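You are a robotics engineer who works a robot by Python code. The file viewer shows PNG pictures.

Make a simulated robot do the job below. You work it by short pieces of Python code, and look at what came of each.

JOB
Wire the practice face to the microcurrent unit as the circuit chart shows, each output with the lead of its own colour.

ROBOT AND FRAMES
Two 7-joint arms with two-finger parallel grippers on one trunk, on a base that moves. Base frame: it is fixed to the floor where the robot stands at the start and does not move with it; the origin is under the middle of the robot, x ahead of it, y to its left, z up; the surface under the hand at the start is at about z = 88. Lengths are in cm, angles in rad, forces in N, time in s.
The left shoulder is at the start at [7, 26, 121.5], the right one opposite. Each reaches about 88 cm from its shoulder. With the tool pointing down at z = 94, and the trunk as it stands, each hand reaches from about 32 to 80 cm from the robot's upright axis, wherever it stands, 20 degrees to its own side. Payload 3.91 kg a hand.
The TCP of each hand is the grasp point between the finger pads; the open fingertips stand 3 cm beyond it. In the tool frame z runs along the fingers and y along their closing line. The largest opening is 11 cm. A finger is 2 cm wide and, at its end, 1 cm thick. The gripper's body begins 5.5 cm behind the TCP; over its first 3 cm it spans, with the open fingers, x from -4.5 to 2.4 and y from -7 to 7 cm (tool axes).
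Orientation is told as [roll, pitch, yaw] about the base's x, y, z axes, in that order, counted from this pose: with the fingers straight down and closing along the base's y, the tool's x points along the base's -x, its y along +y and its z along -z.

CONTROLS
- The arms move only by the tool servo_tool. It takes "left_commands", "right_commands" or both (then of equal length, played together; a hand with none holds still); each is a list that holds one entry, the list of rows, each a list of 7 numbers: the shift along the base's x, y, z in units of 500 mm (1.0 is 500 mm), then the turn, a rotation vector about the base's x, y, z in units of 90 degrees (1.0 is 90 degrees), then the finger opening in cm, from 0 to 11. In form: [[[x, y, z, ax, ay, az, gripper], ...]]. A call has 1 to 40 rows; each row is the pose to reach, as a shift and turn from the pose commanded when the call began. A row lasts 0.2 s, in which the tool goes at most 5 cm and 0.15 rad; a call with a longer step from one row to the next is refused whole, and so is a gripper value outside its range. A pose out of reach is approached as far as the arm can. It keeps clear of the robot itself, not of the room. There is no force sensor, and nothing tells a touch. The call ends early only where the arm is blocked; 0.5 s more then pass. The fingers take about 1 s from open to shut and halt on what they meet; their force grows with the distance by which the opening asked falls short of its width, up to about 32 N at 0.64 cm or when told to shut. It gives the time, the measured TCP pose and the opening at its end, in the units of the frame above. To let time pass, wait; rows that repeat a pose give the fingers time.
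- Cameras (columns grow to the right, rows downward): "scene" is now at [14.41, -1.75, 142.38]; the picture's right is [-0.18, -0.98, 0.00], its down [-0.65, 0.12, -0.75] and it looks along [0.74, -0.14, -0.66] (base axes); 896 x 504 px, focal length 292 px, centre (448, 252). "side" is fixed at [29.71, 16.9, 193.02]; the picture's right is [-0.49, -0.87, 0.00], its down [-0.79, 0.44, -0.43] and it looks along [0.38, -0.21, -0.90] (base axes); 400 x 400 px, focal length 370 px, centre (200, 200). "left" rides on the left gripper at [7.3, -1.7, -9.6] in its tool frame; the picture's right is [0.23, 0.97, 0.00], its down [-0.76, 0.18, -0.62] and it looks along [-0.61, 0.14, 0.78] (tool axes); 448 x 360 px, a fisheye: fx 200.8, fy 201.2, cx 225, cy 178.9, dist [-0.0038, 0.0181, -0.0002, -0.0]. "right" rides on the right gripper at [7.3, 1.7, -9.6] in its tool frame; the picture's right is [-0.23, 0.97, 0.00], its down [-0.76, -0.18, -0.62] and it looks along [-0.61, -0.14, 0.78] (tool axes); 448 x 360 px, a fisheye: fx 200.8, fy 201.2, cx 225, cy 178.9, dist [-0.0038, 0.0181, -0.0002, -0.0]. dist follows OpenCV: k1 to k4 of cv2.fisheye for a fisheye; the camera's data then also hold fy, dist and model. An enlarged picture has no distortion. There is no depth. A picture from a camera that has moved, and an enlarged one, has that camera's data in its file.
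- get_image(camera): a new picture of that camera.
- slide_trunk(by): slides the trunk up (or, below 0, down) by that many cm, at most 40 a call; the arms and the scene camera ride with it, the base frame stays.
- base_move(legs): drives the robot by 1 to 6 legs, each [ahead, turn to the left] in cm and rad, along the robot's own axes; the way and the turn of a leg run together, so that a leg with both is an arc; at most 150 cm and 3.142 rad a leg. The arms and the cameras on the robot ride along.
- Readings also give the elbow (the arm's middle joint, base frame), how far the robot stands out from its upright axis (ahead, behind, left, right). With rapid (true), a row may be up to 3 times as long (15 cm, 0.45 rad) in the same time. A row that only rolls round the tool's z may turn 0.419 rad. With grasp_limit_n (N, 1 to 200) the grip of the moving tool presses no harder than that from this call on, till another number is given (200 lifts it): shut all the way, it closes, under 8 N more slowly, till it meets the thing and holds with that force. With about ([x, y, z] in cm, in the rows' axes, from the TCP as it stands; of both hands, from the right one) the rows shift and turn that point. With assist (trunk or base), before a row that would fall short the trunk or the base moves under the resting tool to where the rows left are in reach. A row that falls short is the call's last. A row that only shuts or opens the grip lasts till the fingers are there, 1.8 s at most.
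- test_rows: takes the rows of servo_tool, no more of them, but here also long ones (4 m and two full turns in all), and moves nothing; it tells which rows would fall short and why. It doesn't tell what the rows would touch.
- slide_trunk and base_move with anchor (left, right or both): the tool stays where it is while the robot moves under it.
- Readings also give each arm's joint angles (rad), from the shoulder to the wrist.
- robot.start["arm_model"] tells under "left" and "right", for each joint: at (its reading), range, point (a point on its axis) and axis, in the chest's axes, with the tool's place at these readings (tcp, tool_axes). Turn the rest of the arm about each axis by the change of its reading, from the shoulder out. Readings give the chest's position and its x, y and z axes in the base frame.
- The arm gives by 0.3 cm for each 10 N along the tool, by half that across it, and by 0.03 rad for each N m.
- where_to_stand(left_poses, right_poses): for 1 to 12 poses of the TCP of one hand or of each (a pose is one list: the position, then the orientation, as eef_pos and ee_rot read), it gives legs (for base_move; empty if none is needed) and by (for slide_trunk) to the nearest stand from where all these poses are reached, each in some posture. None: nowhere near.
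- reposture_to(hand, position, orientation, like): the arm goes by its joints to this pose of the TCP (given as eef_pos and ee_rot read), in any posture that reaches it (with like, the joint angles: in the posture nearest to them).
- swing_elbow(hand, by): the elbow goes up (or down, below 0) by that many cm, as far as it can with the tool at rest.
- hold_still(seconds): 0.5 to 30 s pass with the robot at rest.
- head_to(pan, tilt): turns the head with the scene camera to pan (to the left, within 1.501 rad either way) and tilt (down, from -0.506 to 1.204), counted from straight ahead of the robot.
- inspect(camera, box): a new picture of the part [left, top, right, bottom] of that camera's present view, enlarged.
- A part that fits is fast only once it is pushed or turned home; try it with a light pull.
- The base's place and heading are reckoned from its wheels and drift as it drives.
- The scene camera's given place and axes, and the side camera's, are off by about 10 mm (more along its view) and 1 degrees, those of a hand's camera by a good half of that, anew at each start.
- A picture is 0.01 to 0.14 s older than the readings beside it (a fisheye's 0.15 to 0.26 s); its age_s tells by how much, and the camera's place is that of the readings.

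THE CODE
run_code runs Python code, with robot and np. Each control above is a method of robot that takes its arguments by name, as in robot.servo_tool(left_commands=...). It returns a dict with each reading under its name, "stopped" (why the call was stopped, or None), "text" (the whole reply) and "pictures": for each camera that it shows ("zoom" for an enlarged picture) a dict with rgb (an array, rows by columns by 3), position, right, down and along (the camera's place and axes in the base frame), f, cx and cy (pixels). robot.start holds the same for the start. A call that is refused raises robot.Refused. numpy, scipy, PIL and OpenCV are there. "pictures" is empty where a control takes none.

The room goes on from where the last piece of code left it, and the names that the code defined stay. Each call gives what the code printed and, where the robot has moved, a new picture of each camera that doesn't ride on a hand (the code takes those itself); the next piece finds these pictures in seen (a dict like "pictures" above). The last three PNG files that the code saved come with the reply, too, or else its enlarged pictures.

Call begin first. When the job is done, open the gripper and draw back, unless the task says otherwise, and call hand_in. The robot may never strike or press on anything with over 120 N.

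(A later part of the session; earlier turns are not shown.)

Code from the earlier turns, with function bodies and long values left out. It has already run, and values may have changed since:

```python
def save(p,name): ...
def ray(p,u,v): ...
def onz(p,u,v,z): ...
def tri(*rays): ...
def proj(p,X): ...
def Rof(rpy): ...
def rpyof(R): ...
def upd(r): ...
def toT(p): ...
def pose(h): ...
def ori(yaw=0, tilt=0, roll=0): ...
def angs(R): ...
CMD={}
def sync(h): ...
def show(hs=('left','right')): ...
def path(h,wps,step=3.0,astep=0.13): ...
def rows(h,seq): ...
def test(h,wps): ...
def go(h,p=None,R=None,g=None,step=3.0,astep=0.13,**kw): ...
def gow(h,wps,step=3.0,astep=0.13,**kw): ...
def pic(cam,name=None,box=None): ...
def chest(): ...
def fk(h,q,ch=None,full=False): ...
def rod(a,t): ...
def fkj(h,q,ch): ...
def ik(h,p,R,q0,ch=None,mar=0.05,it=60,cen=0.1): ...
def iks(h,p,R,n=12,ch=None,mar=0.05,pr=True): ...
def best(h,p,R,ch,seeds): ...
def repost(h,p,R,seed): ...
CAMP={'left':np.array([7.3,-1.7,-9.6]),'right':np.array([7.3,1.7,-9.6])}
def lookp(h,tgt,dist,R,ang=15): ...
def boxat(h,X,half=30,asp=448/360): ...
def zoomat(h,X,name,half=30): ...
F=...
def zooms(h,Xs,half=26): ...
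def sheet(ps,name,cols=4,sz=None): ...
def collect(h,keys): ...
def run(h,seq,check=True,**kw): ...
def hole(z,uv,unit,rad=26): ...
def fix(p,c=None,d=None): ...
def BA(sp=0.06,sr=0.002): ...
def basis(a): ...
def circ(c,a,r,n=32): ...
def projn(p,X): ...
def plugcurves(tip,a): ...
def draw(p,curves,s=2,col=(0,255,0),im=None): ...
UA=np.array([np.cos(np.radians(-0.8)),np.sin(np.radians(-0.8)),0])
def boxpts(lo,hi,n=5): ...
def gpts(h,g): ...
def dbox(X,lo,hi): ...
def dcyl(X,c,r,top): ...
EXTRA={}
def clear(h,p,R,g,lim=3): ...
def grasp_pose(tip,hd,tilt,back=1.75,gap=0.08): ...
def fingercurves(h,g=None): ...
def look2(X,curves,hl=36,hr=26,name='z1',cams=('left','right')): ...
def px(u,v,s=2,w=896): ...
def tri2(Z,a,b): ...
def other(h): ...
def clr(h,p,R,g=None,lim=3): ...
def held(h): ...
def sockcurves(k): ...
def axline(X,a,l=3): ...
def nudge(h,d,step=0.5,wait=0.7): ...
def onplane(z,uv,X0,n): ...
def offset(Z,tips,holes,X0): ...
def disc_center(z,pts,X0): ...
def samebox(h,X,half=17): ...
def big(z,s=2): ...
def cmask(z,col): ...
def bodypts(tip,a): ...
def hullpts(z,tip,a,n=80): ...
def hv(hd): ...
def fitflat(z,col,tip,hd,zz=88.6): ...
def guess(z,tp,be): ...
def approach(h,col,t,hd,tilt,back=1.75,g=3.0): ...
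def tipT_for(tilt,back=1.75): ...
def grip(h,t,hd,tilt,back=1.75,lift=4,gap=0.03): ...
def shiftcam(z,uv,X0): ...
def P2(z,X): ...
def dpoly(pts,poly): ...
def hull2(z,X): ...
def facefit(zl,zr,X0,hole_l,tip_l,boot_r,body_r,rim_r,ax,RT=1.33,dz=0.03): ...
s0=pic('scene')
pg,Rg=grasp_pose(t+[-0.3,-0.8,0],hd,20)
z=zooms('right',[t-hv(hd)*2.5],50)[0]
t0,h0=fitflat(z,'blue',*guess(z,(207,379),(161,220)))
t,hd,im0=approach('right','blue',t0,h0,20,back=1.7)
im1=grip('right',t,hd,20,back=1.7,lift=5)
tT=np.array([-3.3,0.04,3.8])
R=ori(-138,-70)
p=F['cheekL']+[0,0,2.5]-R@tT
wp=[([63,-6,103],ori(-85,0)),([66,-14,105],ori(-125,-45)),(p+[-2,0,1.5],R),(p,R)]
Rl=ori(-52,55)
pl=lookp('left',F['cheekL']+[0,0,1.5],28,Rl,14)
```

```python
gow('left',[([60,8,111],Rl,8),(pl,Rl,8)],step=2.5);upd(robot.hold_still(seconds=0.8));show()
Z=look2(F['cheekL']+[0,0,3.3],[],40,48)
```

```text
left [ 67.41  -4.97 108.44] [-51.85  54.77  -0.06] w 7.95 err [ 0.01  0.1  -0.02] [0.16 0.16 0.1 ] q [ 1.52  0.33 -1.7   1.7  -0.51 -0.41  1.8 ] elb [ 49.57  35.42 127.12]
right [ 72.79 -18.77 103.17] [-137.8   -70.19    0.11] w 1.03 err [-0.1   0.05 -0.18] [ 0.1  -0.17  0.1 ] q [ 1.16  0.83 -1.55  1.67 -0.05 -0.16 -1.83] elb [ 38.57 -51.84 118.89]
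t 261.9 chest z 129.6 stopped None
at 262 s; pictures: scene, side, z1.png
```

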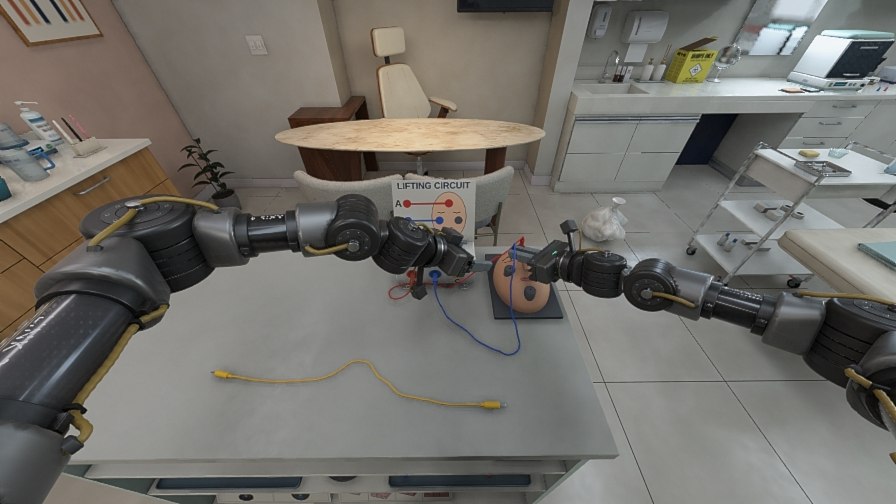

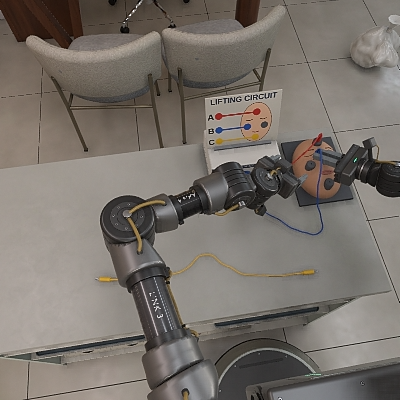

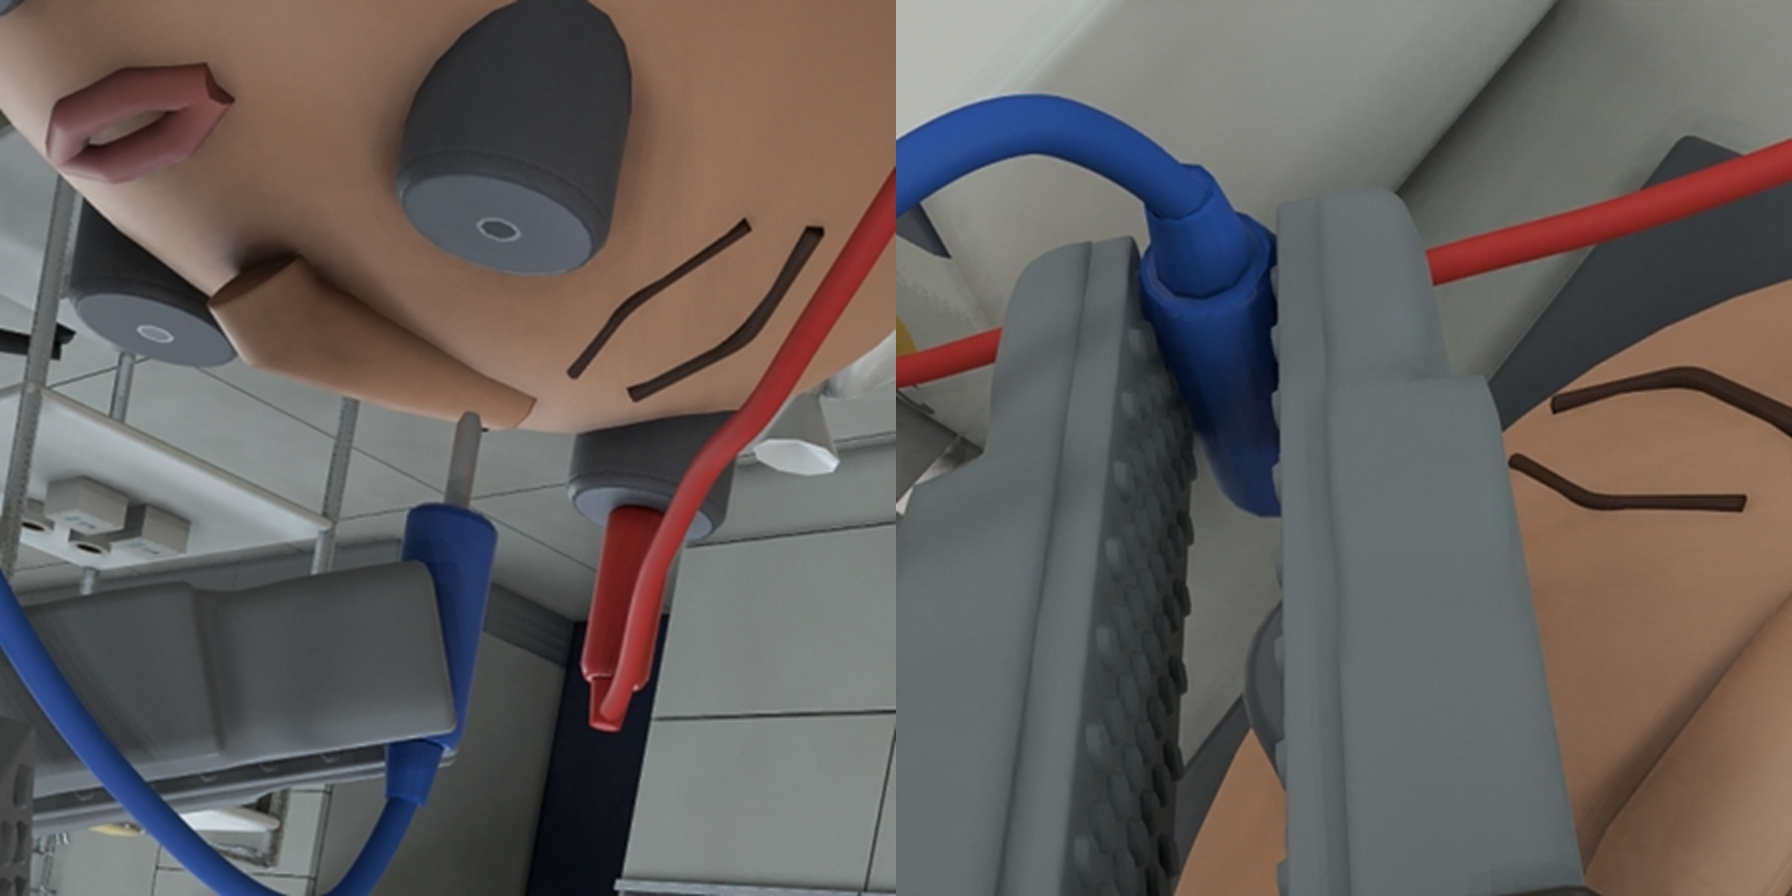

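```python
print('nose tip',onplane(Z[0],px(250,365),np.array([75,-21.4,97]),np.array([0,1.,0])),'nose root',onplane(Z[0],px(510,425),np.array([75,-21.4,97]),np.array([0,1.,0])))
def axisfit(Z,tip_l,boot_l,boot_r,k):
    be,e=tri(ray(Z[0],*px(*boot_l)),ray(Z[1],*px(*boot_r)));p,R=pose('right')
    tp0=onplane(Z[0],px(*tip_l),be,R[:,1]);be0=onplane(Z[0],px(*boot_l),be,R[:,1]);a0=(tp0-be0)/np.linalg.norm(tp0-be0)
    print('axis',np.round(a0,3).tolist(),'len',np.linalg.norm(tp0-be0),'tip',tp0,'tool',R.T@(tp0-p),'res',e);return tp0,a0
tp0,a0=axisfit(Z,(471,412),(404,796),(1178,190),'cheekL')
X0=F['cheekL'];ho=onz(Z[0],*px(498,229),X0[2]);print(ho,X0)
yv=pose('right')[1][:,1];dd=tp0-ho;dd=dd-yv*(dd@yv);print(dd)
nudge('right',[-dd[0],-dd[1],-(dd[2]-0.55)],step=0.5)
bxl=samebox('left',X0+[0,0,1.0]);bxr=samebox('right',X0+[0,0,1.5],30)
Za=[fix(pic('left',None,bxl)),fix(pic('right',None,bxr))];sheet([big(z) for z in Za],'z1')
```

```text
nose tip [ 73.88 -21.4   97.9 ] nose root [ 78.8  -21.4   96.78]
axis [-0.004, -0.004, -1.0] len 5.132378366125748 tip [ 74.68 -17.12  98.85] tool [-3.21  0.04  3.83] res [0.02 0.02]
[ 74.63 -17.18  96.45] [ 74.73 -17.22  96.45]
[0.06 0.05 2.4 ]
right [ 72.84 -18.93 101.34] [-137.8   -70.19    0.11] w 1.03 err [ 0.   -0.05 -0.16] [ 0.1  -0.17  0.1 ] q [ 1.13  0.82 -1.56  1.65 -0.02 -0.15 -1.86] elb [ 38.22 -51.54 117.55]
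t 263.7 chest z 129.6 stopped None
at 264 s; pictures: scene, side, z1.png
```

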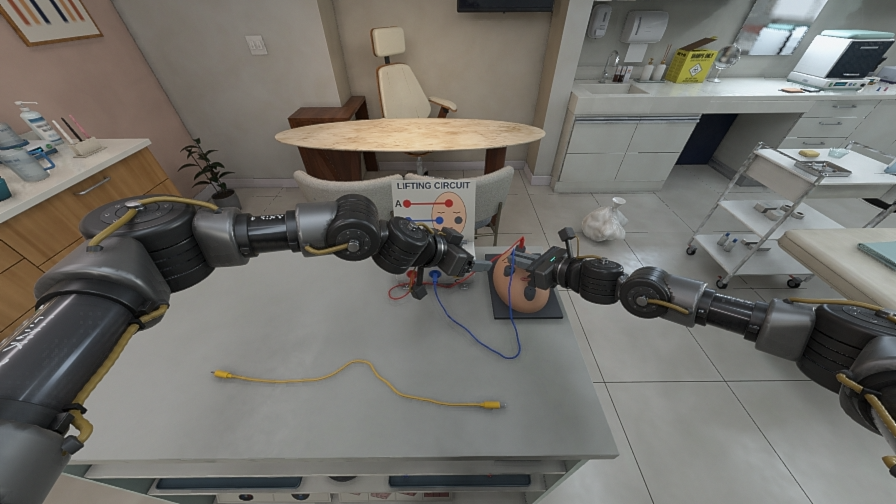

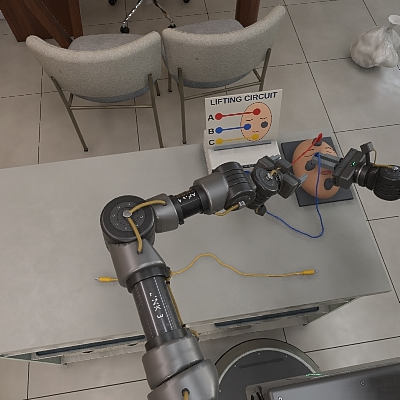

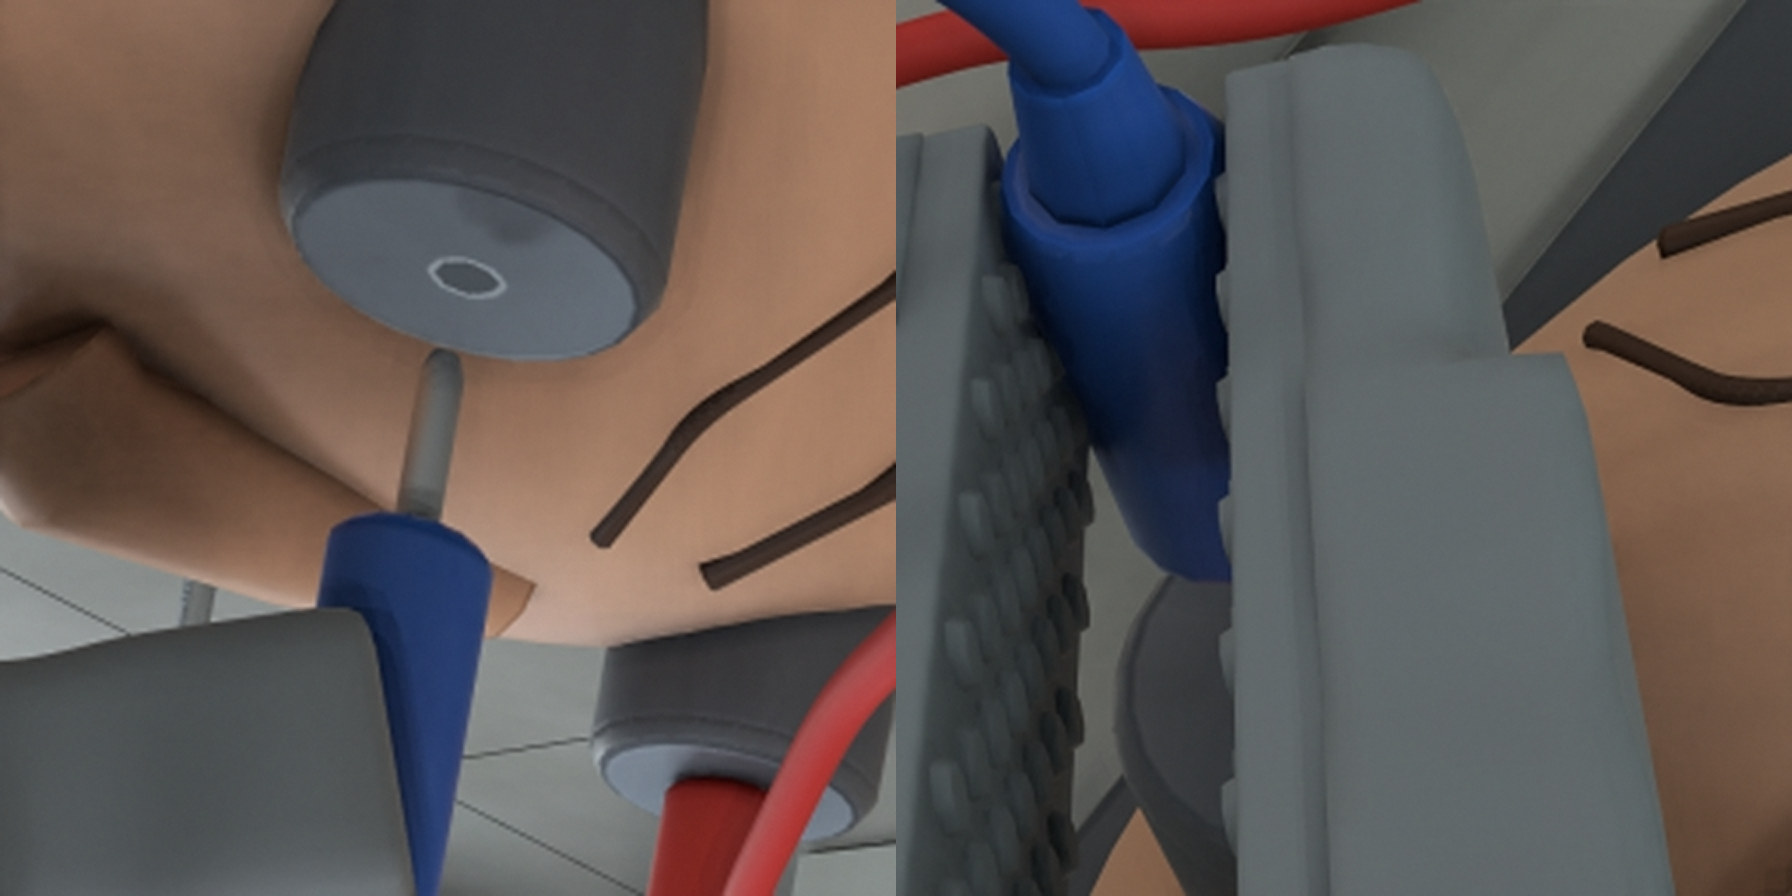

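```python
d=facefit(Za[0],Za[1],X0,(467,277),(444,351),(1065,53),[(1004,200),(1093,445),(1135,540),(1175,574),(1228,582),(1224,128),(1185,94)],[(1172,577),(1147,615),(1130,665),(1131,720),(1150,765),(1185,805),(1225,829)],a0,RT=1.28,dz=0.03)
nudge('right',[-d[0],-d[1],-(d[2]-0.2)],step=0.25)
Za=[fix(pic('left',None,bxl)),fix(pic('right',None,bxr))];sheet([big(z) for z in Za],'z2')
```

```text
tip-hole [-0.156, 0.089, 0.627] sd [0.01 0.01 0.01] cam shift [ 0.01 -0.07  0.16] res [-0.26 -0.2   0.58  0.27 -2.33  0.84  1.05  0.42  0.01 -0.4   0.73 -0.57 -0.18  0.42  0.65  0.12 -0.27 -0.84  0.04 -0.24  0.52]
right [ 72.9  -19.04 100.98] [-137.8   -70.19    0.11] w 1.03 err [-0.09 -0.07 -0.09] [ 0.1  -0.17  0.1 ] q [ 1.12  0.82 -1.56  1.63 -0.02 -0.13 -1.86] elb [ 38.29 -51.44 117.36]
t 265.1 chest z 129.6 stopped None
at 265 s; pictures: scene, side, z1.png, z2.png
```

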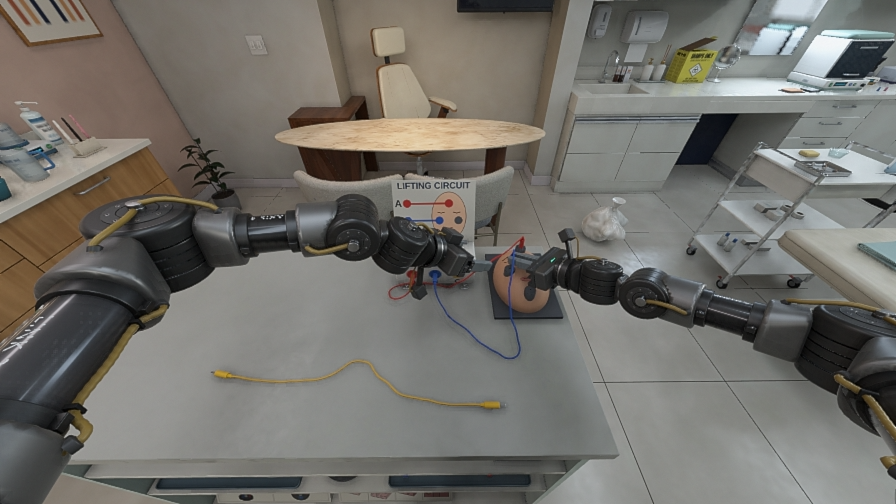

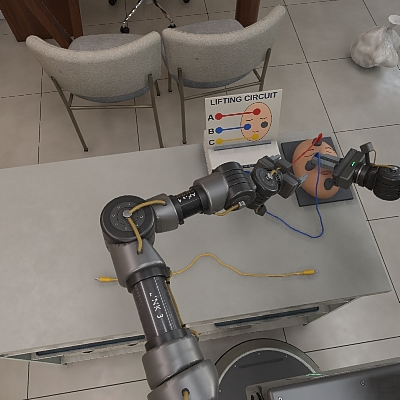

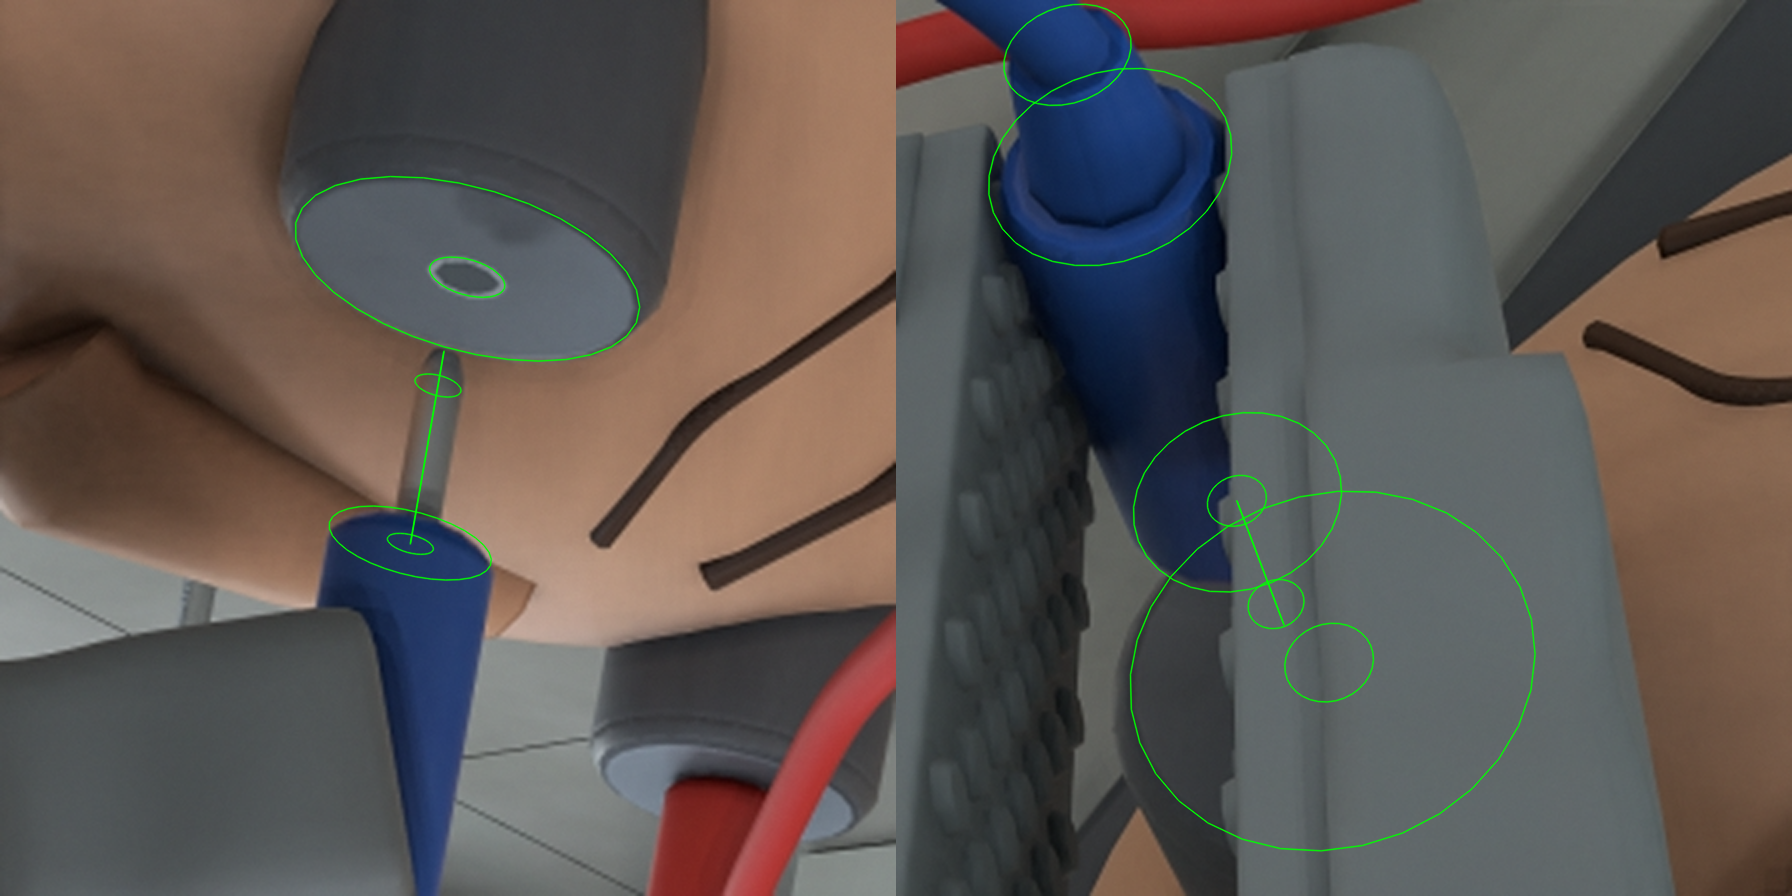

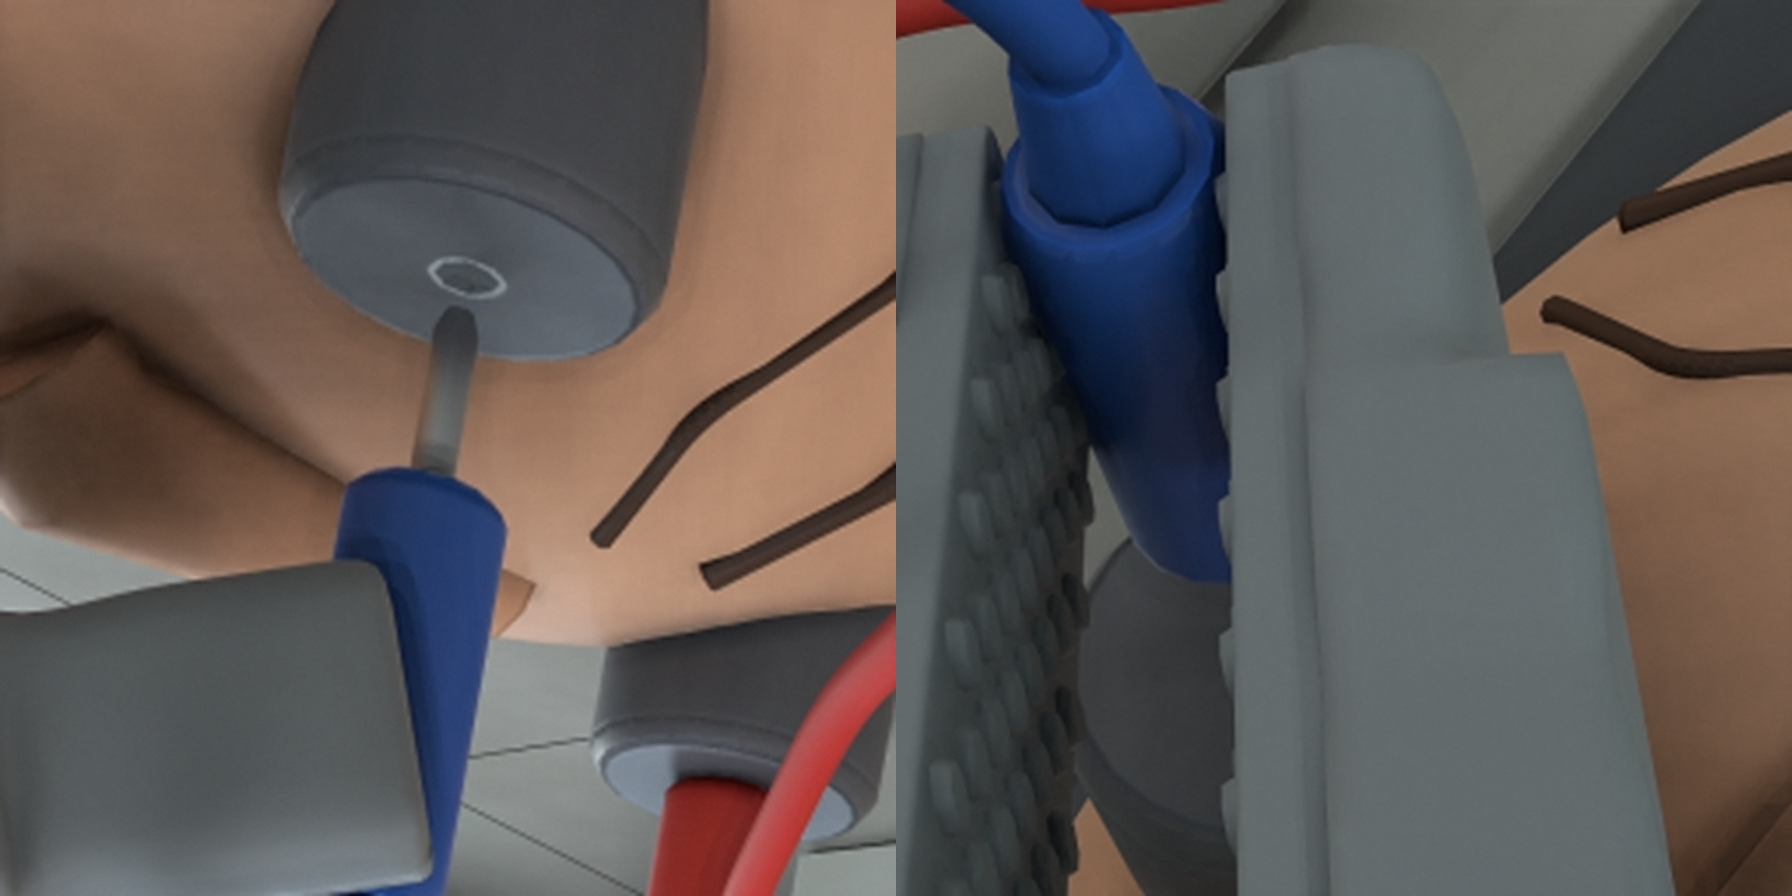

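```python
d=facefit(Za[0],Za[1],X0,(467,277),(459,309),(1065,53),[(1004,200),(1093,445),(1135,540),(1175,574),(1228,582),(1224,128),(1185,94)],[(1131,540),(1100,580),(1081,640),(1082,690),(1110,750),(1160,795),(1222,818)],a0,RT=1.28,dz=0.03)
nudge('right',[-d[0]*0.8,-d[1]*0.8,0],wait=0.5)
nudge('right',[0,0,-0.85],step=0.12)
Za=[fix(pic('left',None,bxl)),fix(pic('right',None,bxr))];sheet([big(z) for z in Za],'z1')
```

```text
tip-hole [-0.002, -0.06, 0.209] sd [0.01 0.01 0.01] cam shift [-0.06 -0.07  0.29] res [-1.21 -0.96  0.49  0.31 -2.27  1.    1.27  1.12  0.94 -0.12  0.78 -0.23  0.51  0.32  0.26 -0.64 -0.84 -0.83 -0.21 -0.25  0.97]
right [ 72.91 -18.93 100.9 ] [-137.8   -70.19    0.11] w 1.03 err [-0.08 -0.01 -0.17] [ 0.1  -0.17  0.1 ] q [ 1.12  0.81 -1.56  1.63 -0.02 -0.13 -1.86] elb [ 38.4  -51.44 117.17]
t 266.1 chest z 129.6 stopped None
right [ 72.79 -18.9  100.32] [-137.91  -70.24    0.11] w 1.03 err [-0.2   0.02  0.1 ] [ 0.13 -0.21 -0.02] q [ 1.11  0.81 -1.56  1.61 -0.   -0.13 -1.87] elb [ 38.34 -51.02 117.  ]
t 268.8 chest z 129.6 stopped None
at 269 s; pictures: scene, side, z1.png
```

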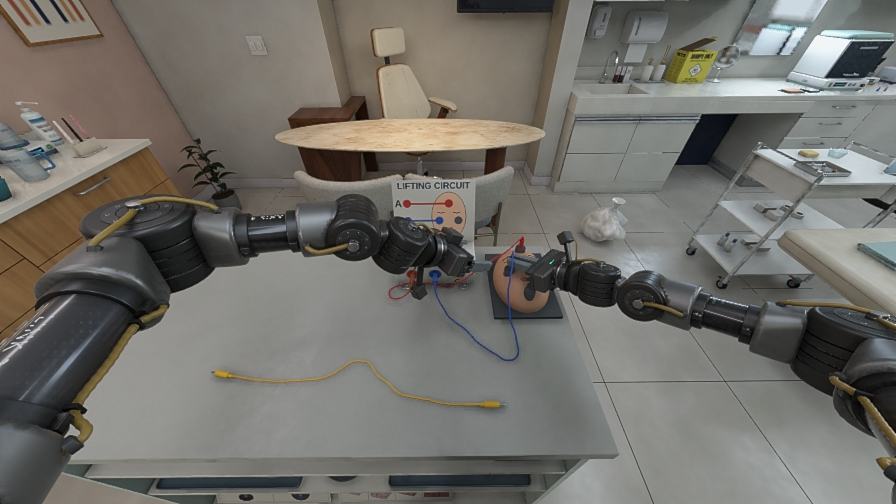

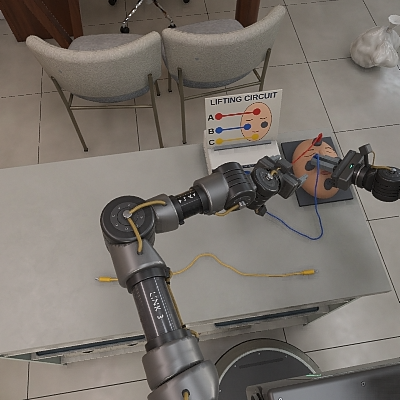

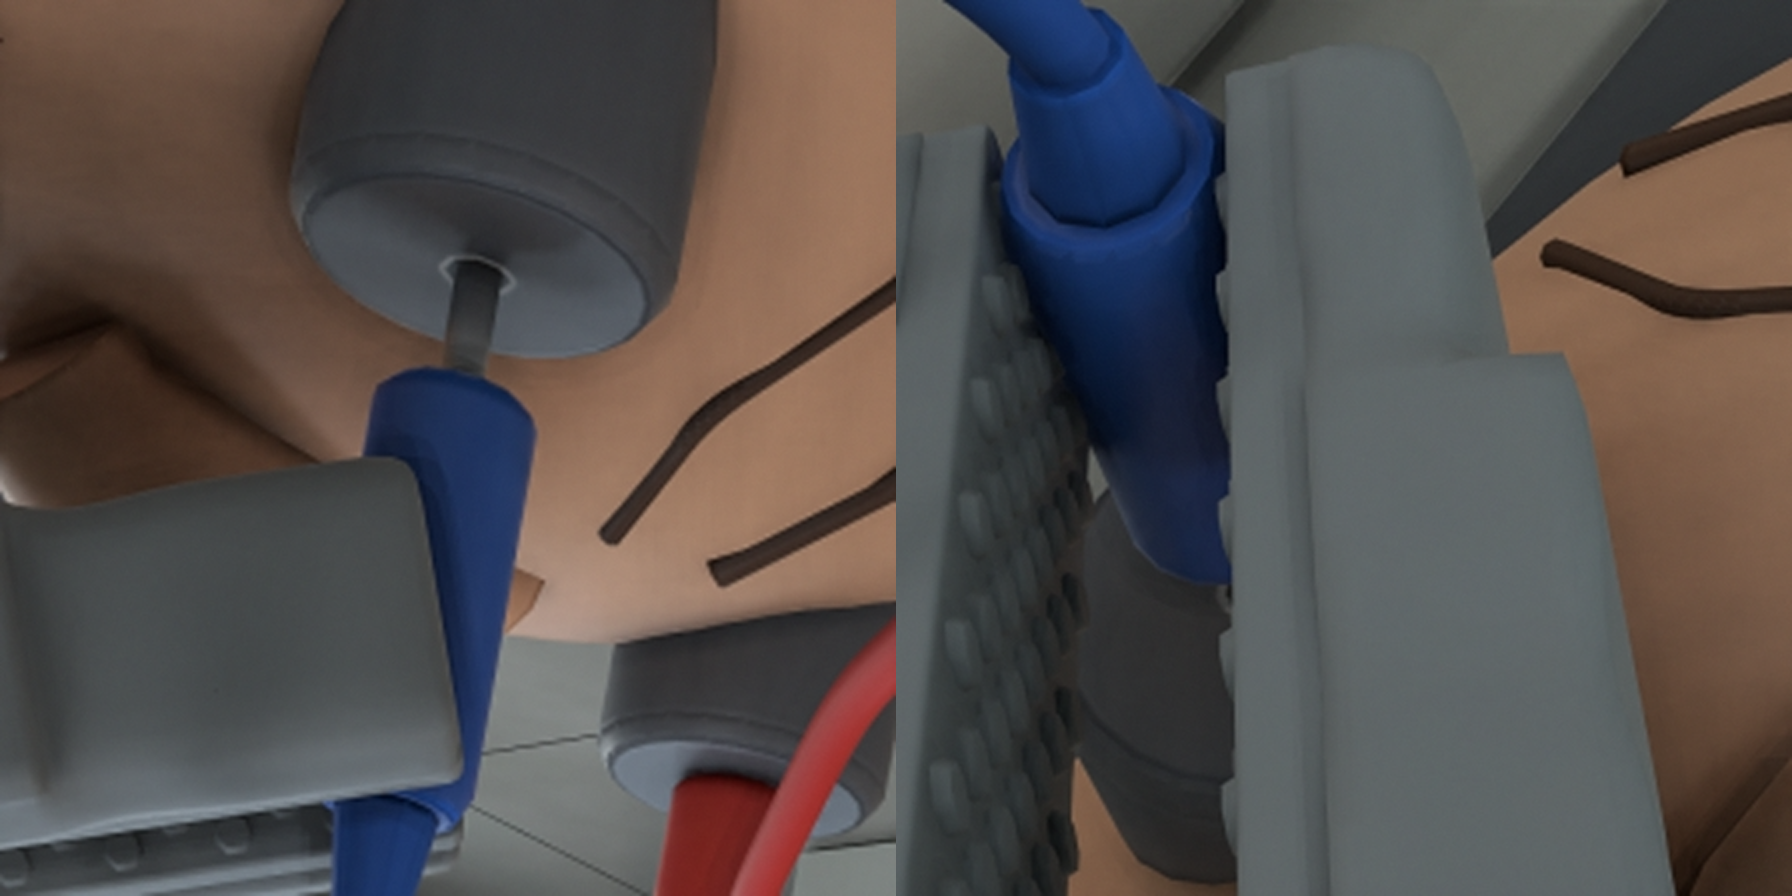

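```python
nudge('right',[0,0,-1.05],step=0.15)
nudge('right',[0,0,-0.2],step=0.1)
za=pic('left',None,bxl)
nudge('right',[0,0,-0.15],step=0.1)
zb=pic('left',None,bxl);sheet([big(za),big(zb)],'z1')
s=pic('scene','z2',[490,225,590,320])
```

```text
right [ 72.83 -18.89  99.78] [-137.62  -70.76    0.46] w 1.03 err [-0.16  0.03  0.61] [ 0.4  -0.67 -0.06] q [ 1.09  0.8  -1.56  1.6   0.02 -0.11 -1.89] elb [ 38.28 -50.91 116.41]
t 271.2 chest z 129.56 stopped None
right [ 72.86 -18.94  99.41] [-137.74  -70.76    0.23] w 1.03 err [-0.13 -0.03  0.44] [ 0.45 -0.62  0.05] q [ 1.09  0.8  -1.56  1.59  0.02 -0.11 -1.89] elb [ 38.39 -50.96 116.31]
t 272.8 chest z 129.55 stopped None
right [ 72.83 -19.    99.41] [-137.57  -70.76    0.34] w 1.03 err [-0.16 -0.08  0.59] [ 0.43 -0.64  0.11] q [ 1.09  0.8  -1.56  1.59  0.03 -0.11 -1.89] elb [ 38.39 -50.96 116.31]
t 274.0 chest z 129.56 stopped None
at 274 s; pictures: scene, side, z1.png, z2.png
```

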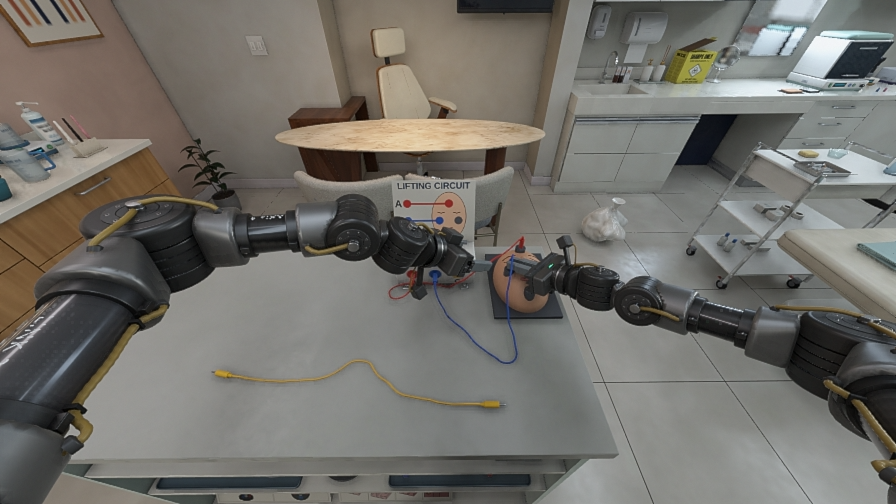

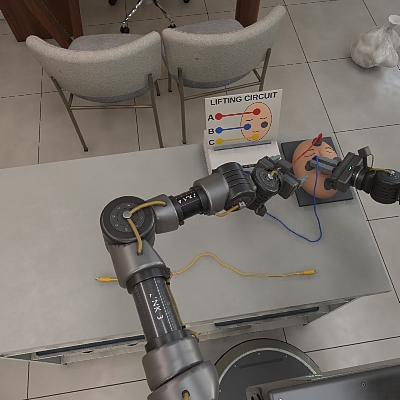

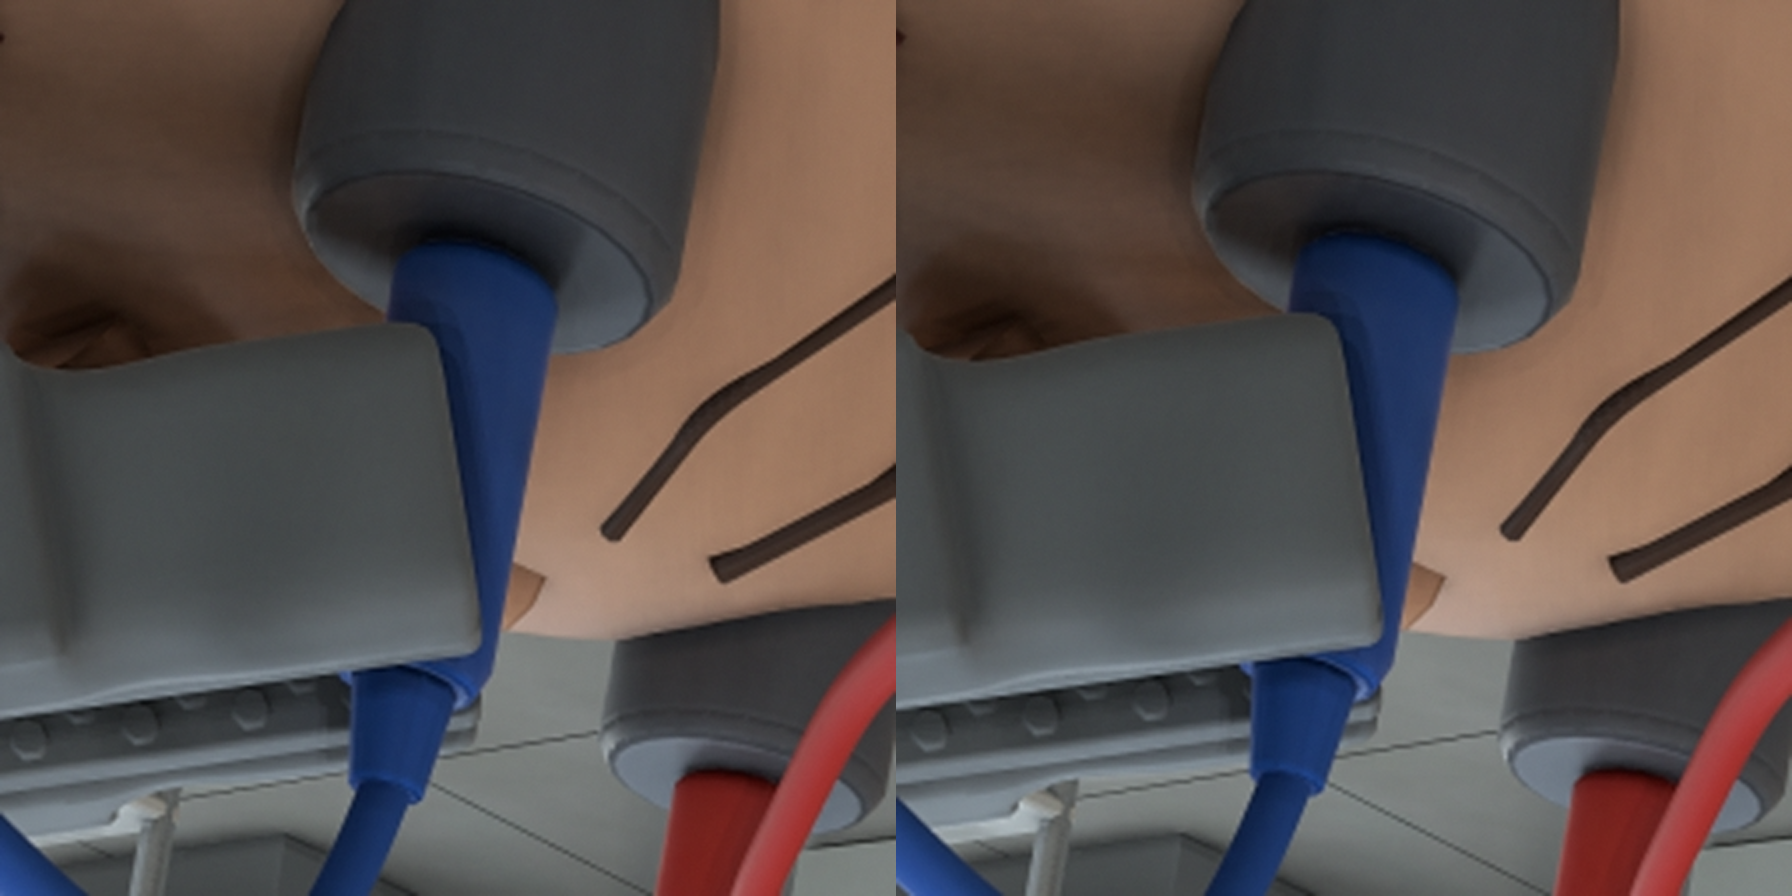

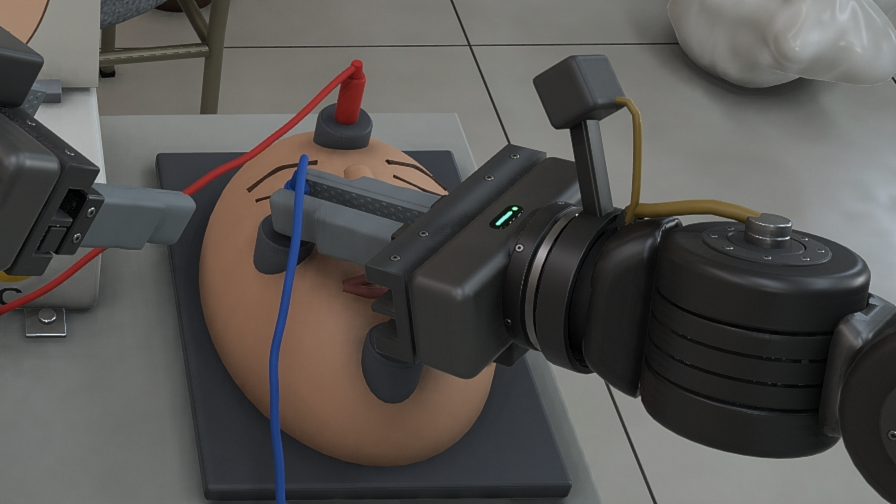

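```python
nudge('right',[0,0,-0.14],step=0.1)
za=pic('left',None,bxl)
nudge('right',[0,0,0.6],step=0.15,wait=0.5)
go('right',g=2.3)
p,R=CMD['right'];go('right',p-R[:,2]*3+[0,0,0.1],step=0.6);go('right',p-R[:,2]*8+[0,-1,1],step=1.2);upd(robot.hold_still(seconds=0.8))
zb=pic('left',None,bxl);sheet([big(za),big(zb)],'z1');show()
s=pic('scene','z2',[370,210,590,380])
```

```text
right [ 72.82 -19.01  99.4 ] [-137.4   -70.93    0.46] w 1.03 err [-0.17 -0.09  0.72] [ 0.51 -0.79  0.17] q [ 1.08  0.8  -1.56  1.59  0.03 -0.1  -1.9 ] elb [ 38.34 -50.81 116.14]
t 275.2 chest z 129.55 stopped None
right [ 72.86 -18.99  99.43] [-137.91  -70.19    0.06] w 1.03 err [-0.13 -0.07  0.15] [ 0.11 -0.15  0.04] q [ 1.09  0.8  -1.56  1.59  0.01 -0.11 -1.89] elb [ 38.57 -51.1  116.38]
t 276.7 chest z 129.58 stopped None
left [ 67.39  -4.87 108.49] [-51.8   54.77  -0.17] w 7.95 err [-0.    0.2   0.03] [0.12 0.22 0.06] q [ 1.52  0.33 -1.7   1.7  -0.51 -0.41  1.8 ] elb [ 49.49  35.45 127.58]
right [ 67.53 -24.92 103.09] [-137.91  -70.19    0.06] w 2.32 err [0.12 0.03 0.07] [ 0.11 -0.15  0.04] q [ 1.1   1.03 -1.54  1.83 -0.01 -0.12 -1.87] elb [ 32.27 -56.67 119.81]
t 281.6 chest z 129.67 stopped None
at 282 s; pictures: scene, side, z1.png, z2.png
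```

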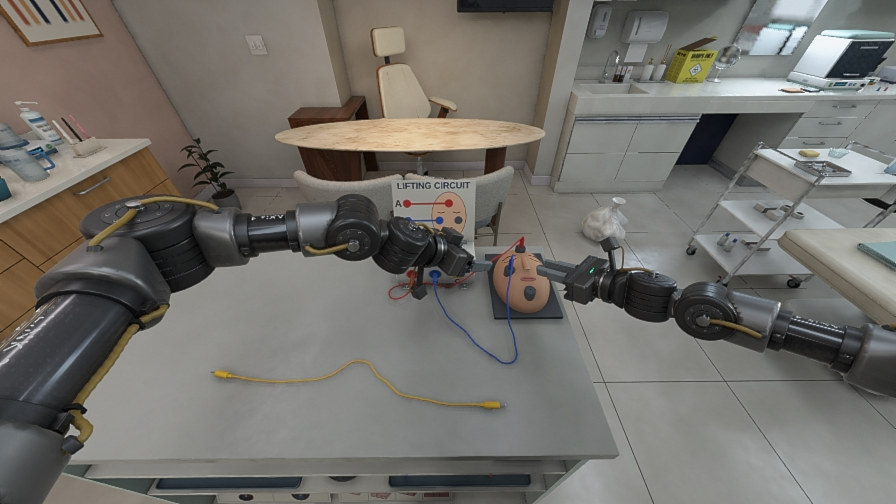

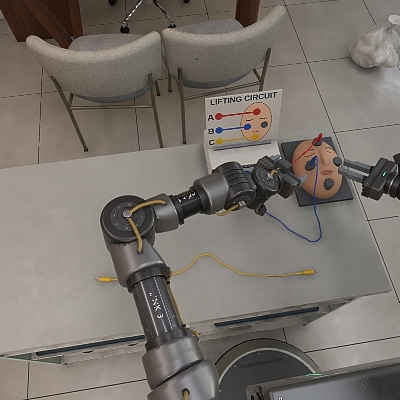

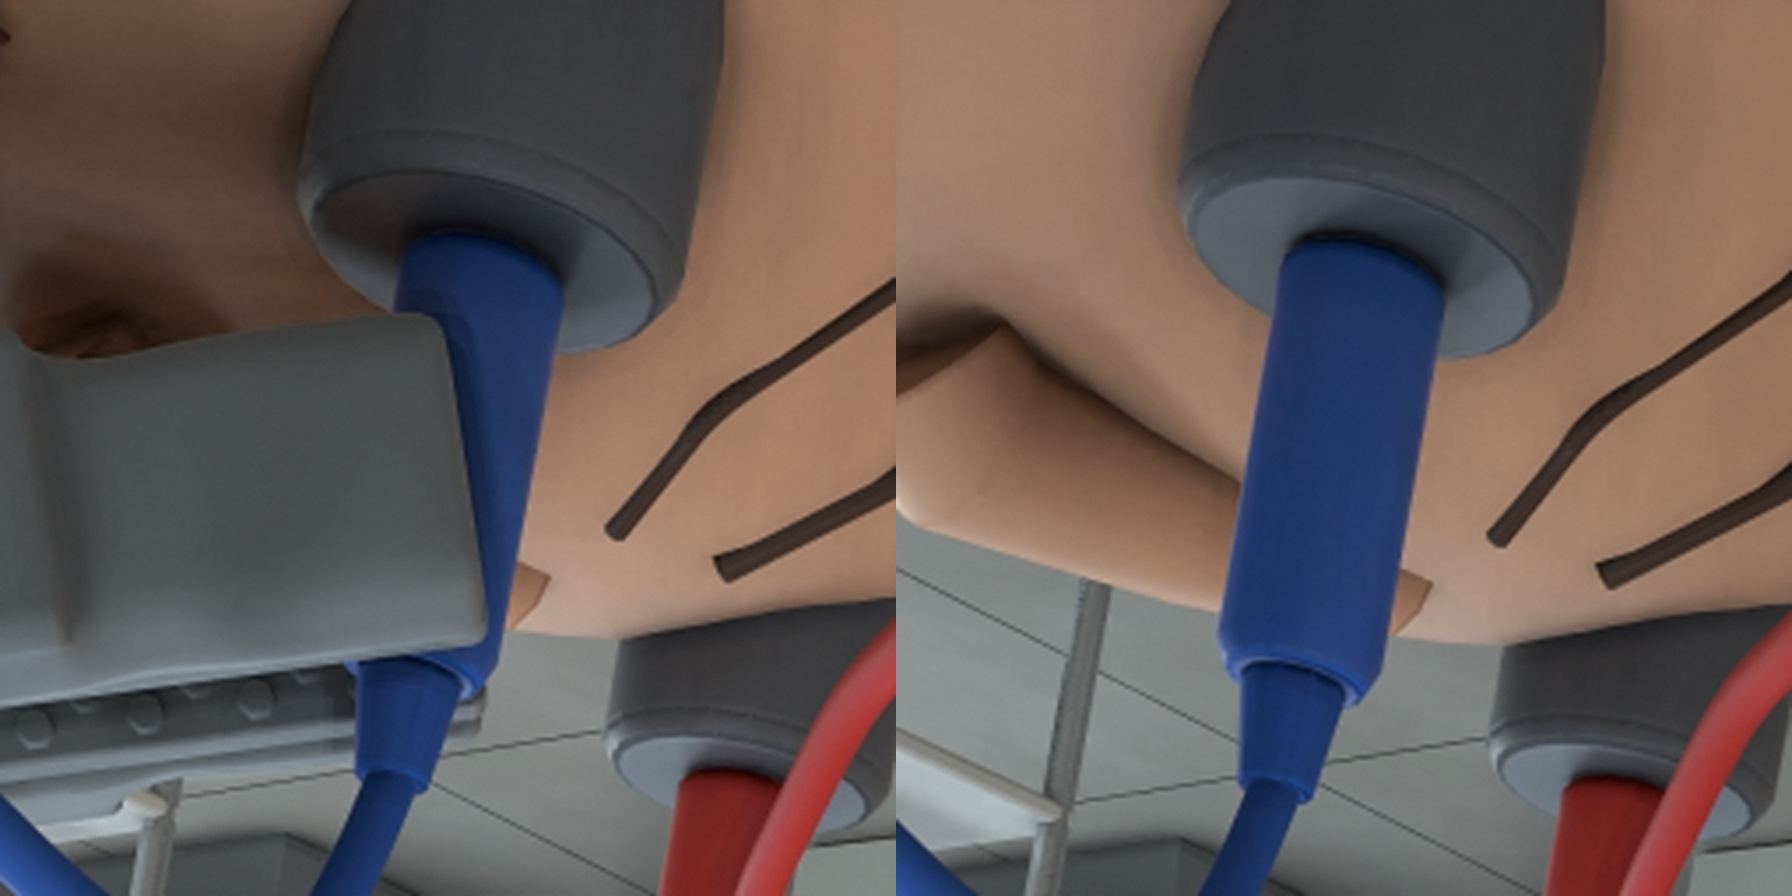

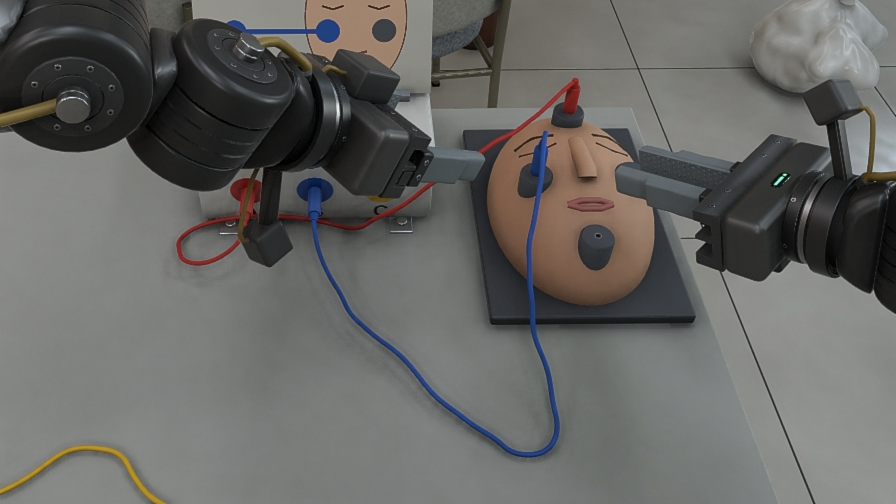

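```python
def dseg(X,a,b):
    a=np.array(a,float);b=np.array(b,float);t=np.clip((X-a)@(b-a)/((b-a)@(b-a)),0,1);return np.linalg.norm(X-a-t[:,None]*(b-a),axis=1)
EXTRA.update(plugF=lambda X:dcyl(X,F['fore'],0.7,101.2),plugCk=lambda X:dcyl(X,F['cheekL'],0.7,103),
  bcab=lambda X:np.minimum(dseg(X,[73,-17,103],[68,-16,97]),dseg(X,[68,-16,97],[58,-15,89]))-0.3,rcab=lambda X:dseg(X,[82,-21.5,101],[74,-5,91])-0.3,
  plugB=lambda X:dseg(X,F['B'],F['B']-UA*4)-0.6,plugA=lambda X:dseg(X,F['A'],F['A']-UA*4)-0.6)
gow('left',[([60,8,112],None,4),([54,24,110],ori(-90,20)),([50,38,106],ori(-190,15))]);show(['left'])
s0=pic('scene');t,hd=guess(s0,(211,372),(231,375));print(t,hd)
Rc=ori(-0.8,20);tTl,aTl=tipT_for(20);pc=F['C']+UA*1.4-Rc@tTl
Y=np.vstack([pc+v@Rc.T for v in gpts('left',1.1).values()]);EXTRA['Lfinal']=lambda X: np.linalg.norm(X[:,None]-Y[None],axis=2).min(1)
for yaw,tilt,dist in((-115,-50,32),(-120,-48,31),(-125,-50,30),(-112,-45,32)):
    Rr=ori(yaw,tilt);pr=lookp('right',F['C']-UA*1.5,dist,Rr,8);print(yaw,tilt,pr,'cam',pr+Rr@CAMP['right'],clear('right',pr,Rr,7,4))
EXTRA.pop('Lfinal');print(clear('left',pc,Rc,2.6,3))
```

```text
left [ 49.92  37.91 106.04] [169.82  15.07  -0.17] w 3.96 err [-0.08 -0.09  0.04] [ 0.18  0.04 -0.22] q [ 2.03  0.78 -2.24  1.9  -1.33  0.39 -0.76] elb [ 39.45  50.67 140.37]
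t 287.4 chest z 129.77 stopped None
len 4.80
[50.92 52.01 88.6 ] 82.06229908937921
-115 -50 [ 65.92 -19.92 104.28] cam [ 66.34 -23.05 116.04] {'fing-plugCk': 3.29, 'fing-bcab': 2.38}
-120 -48 [ 65.08 -18.1  104.16] cam [ 65.43 -20.9  116.01] {'fing-plugCk': 3.65, 'fing-bcab': 1.88}
-125 -50 [ 64.01 -16.93 102.79] cam [ 63.88 -20.08 114.55] {'fing-bcab': 1.67}
-112 -45 [ 67.21 -19.35 105.87] cam [ 68.18 -21.5  117.82] {'fing-plugCk': 2.38, 'fing-bcab': 1.8}
{'fing-unit': 0.79, 'fing-rcab': -0.0, 'fing-plugB': 2.77}
at 287 s; pictures: scene, side
```

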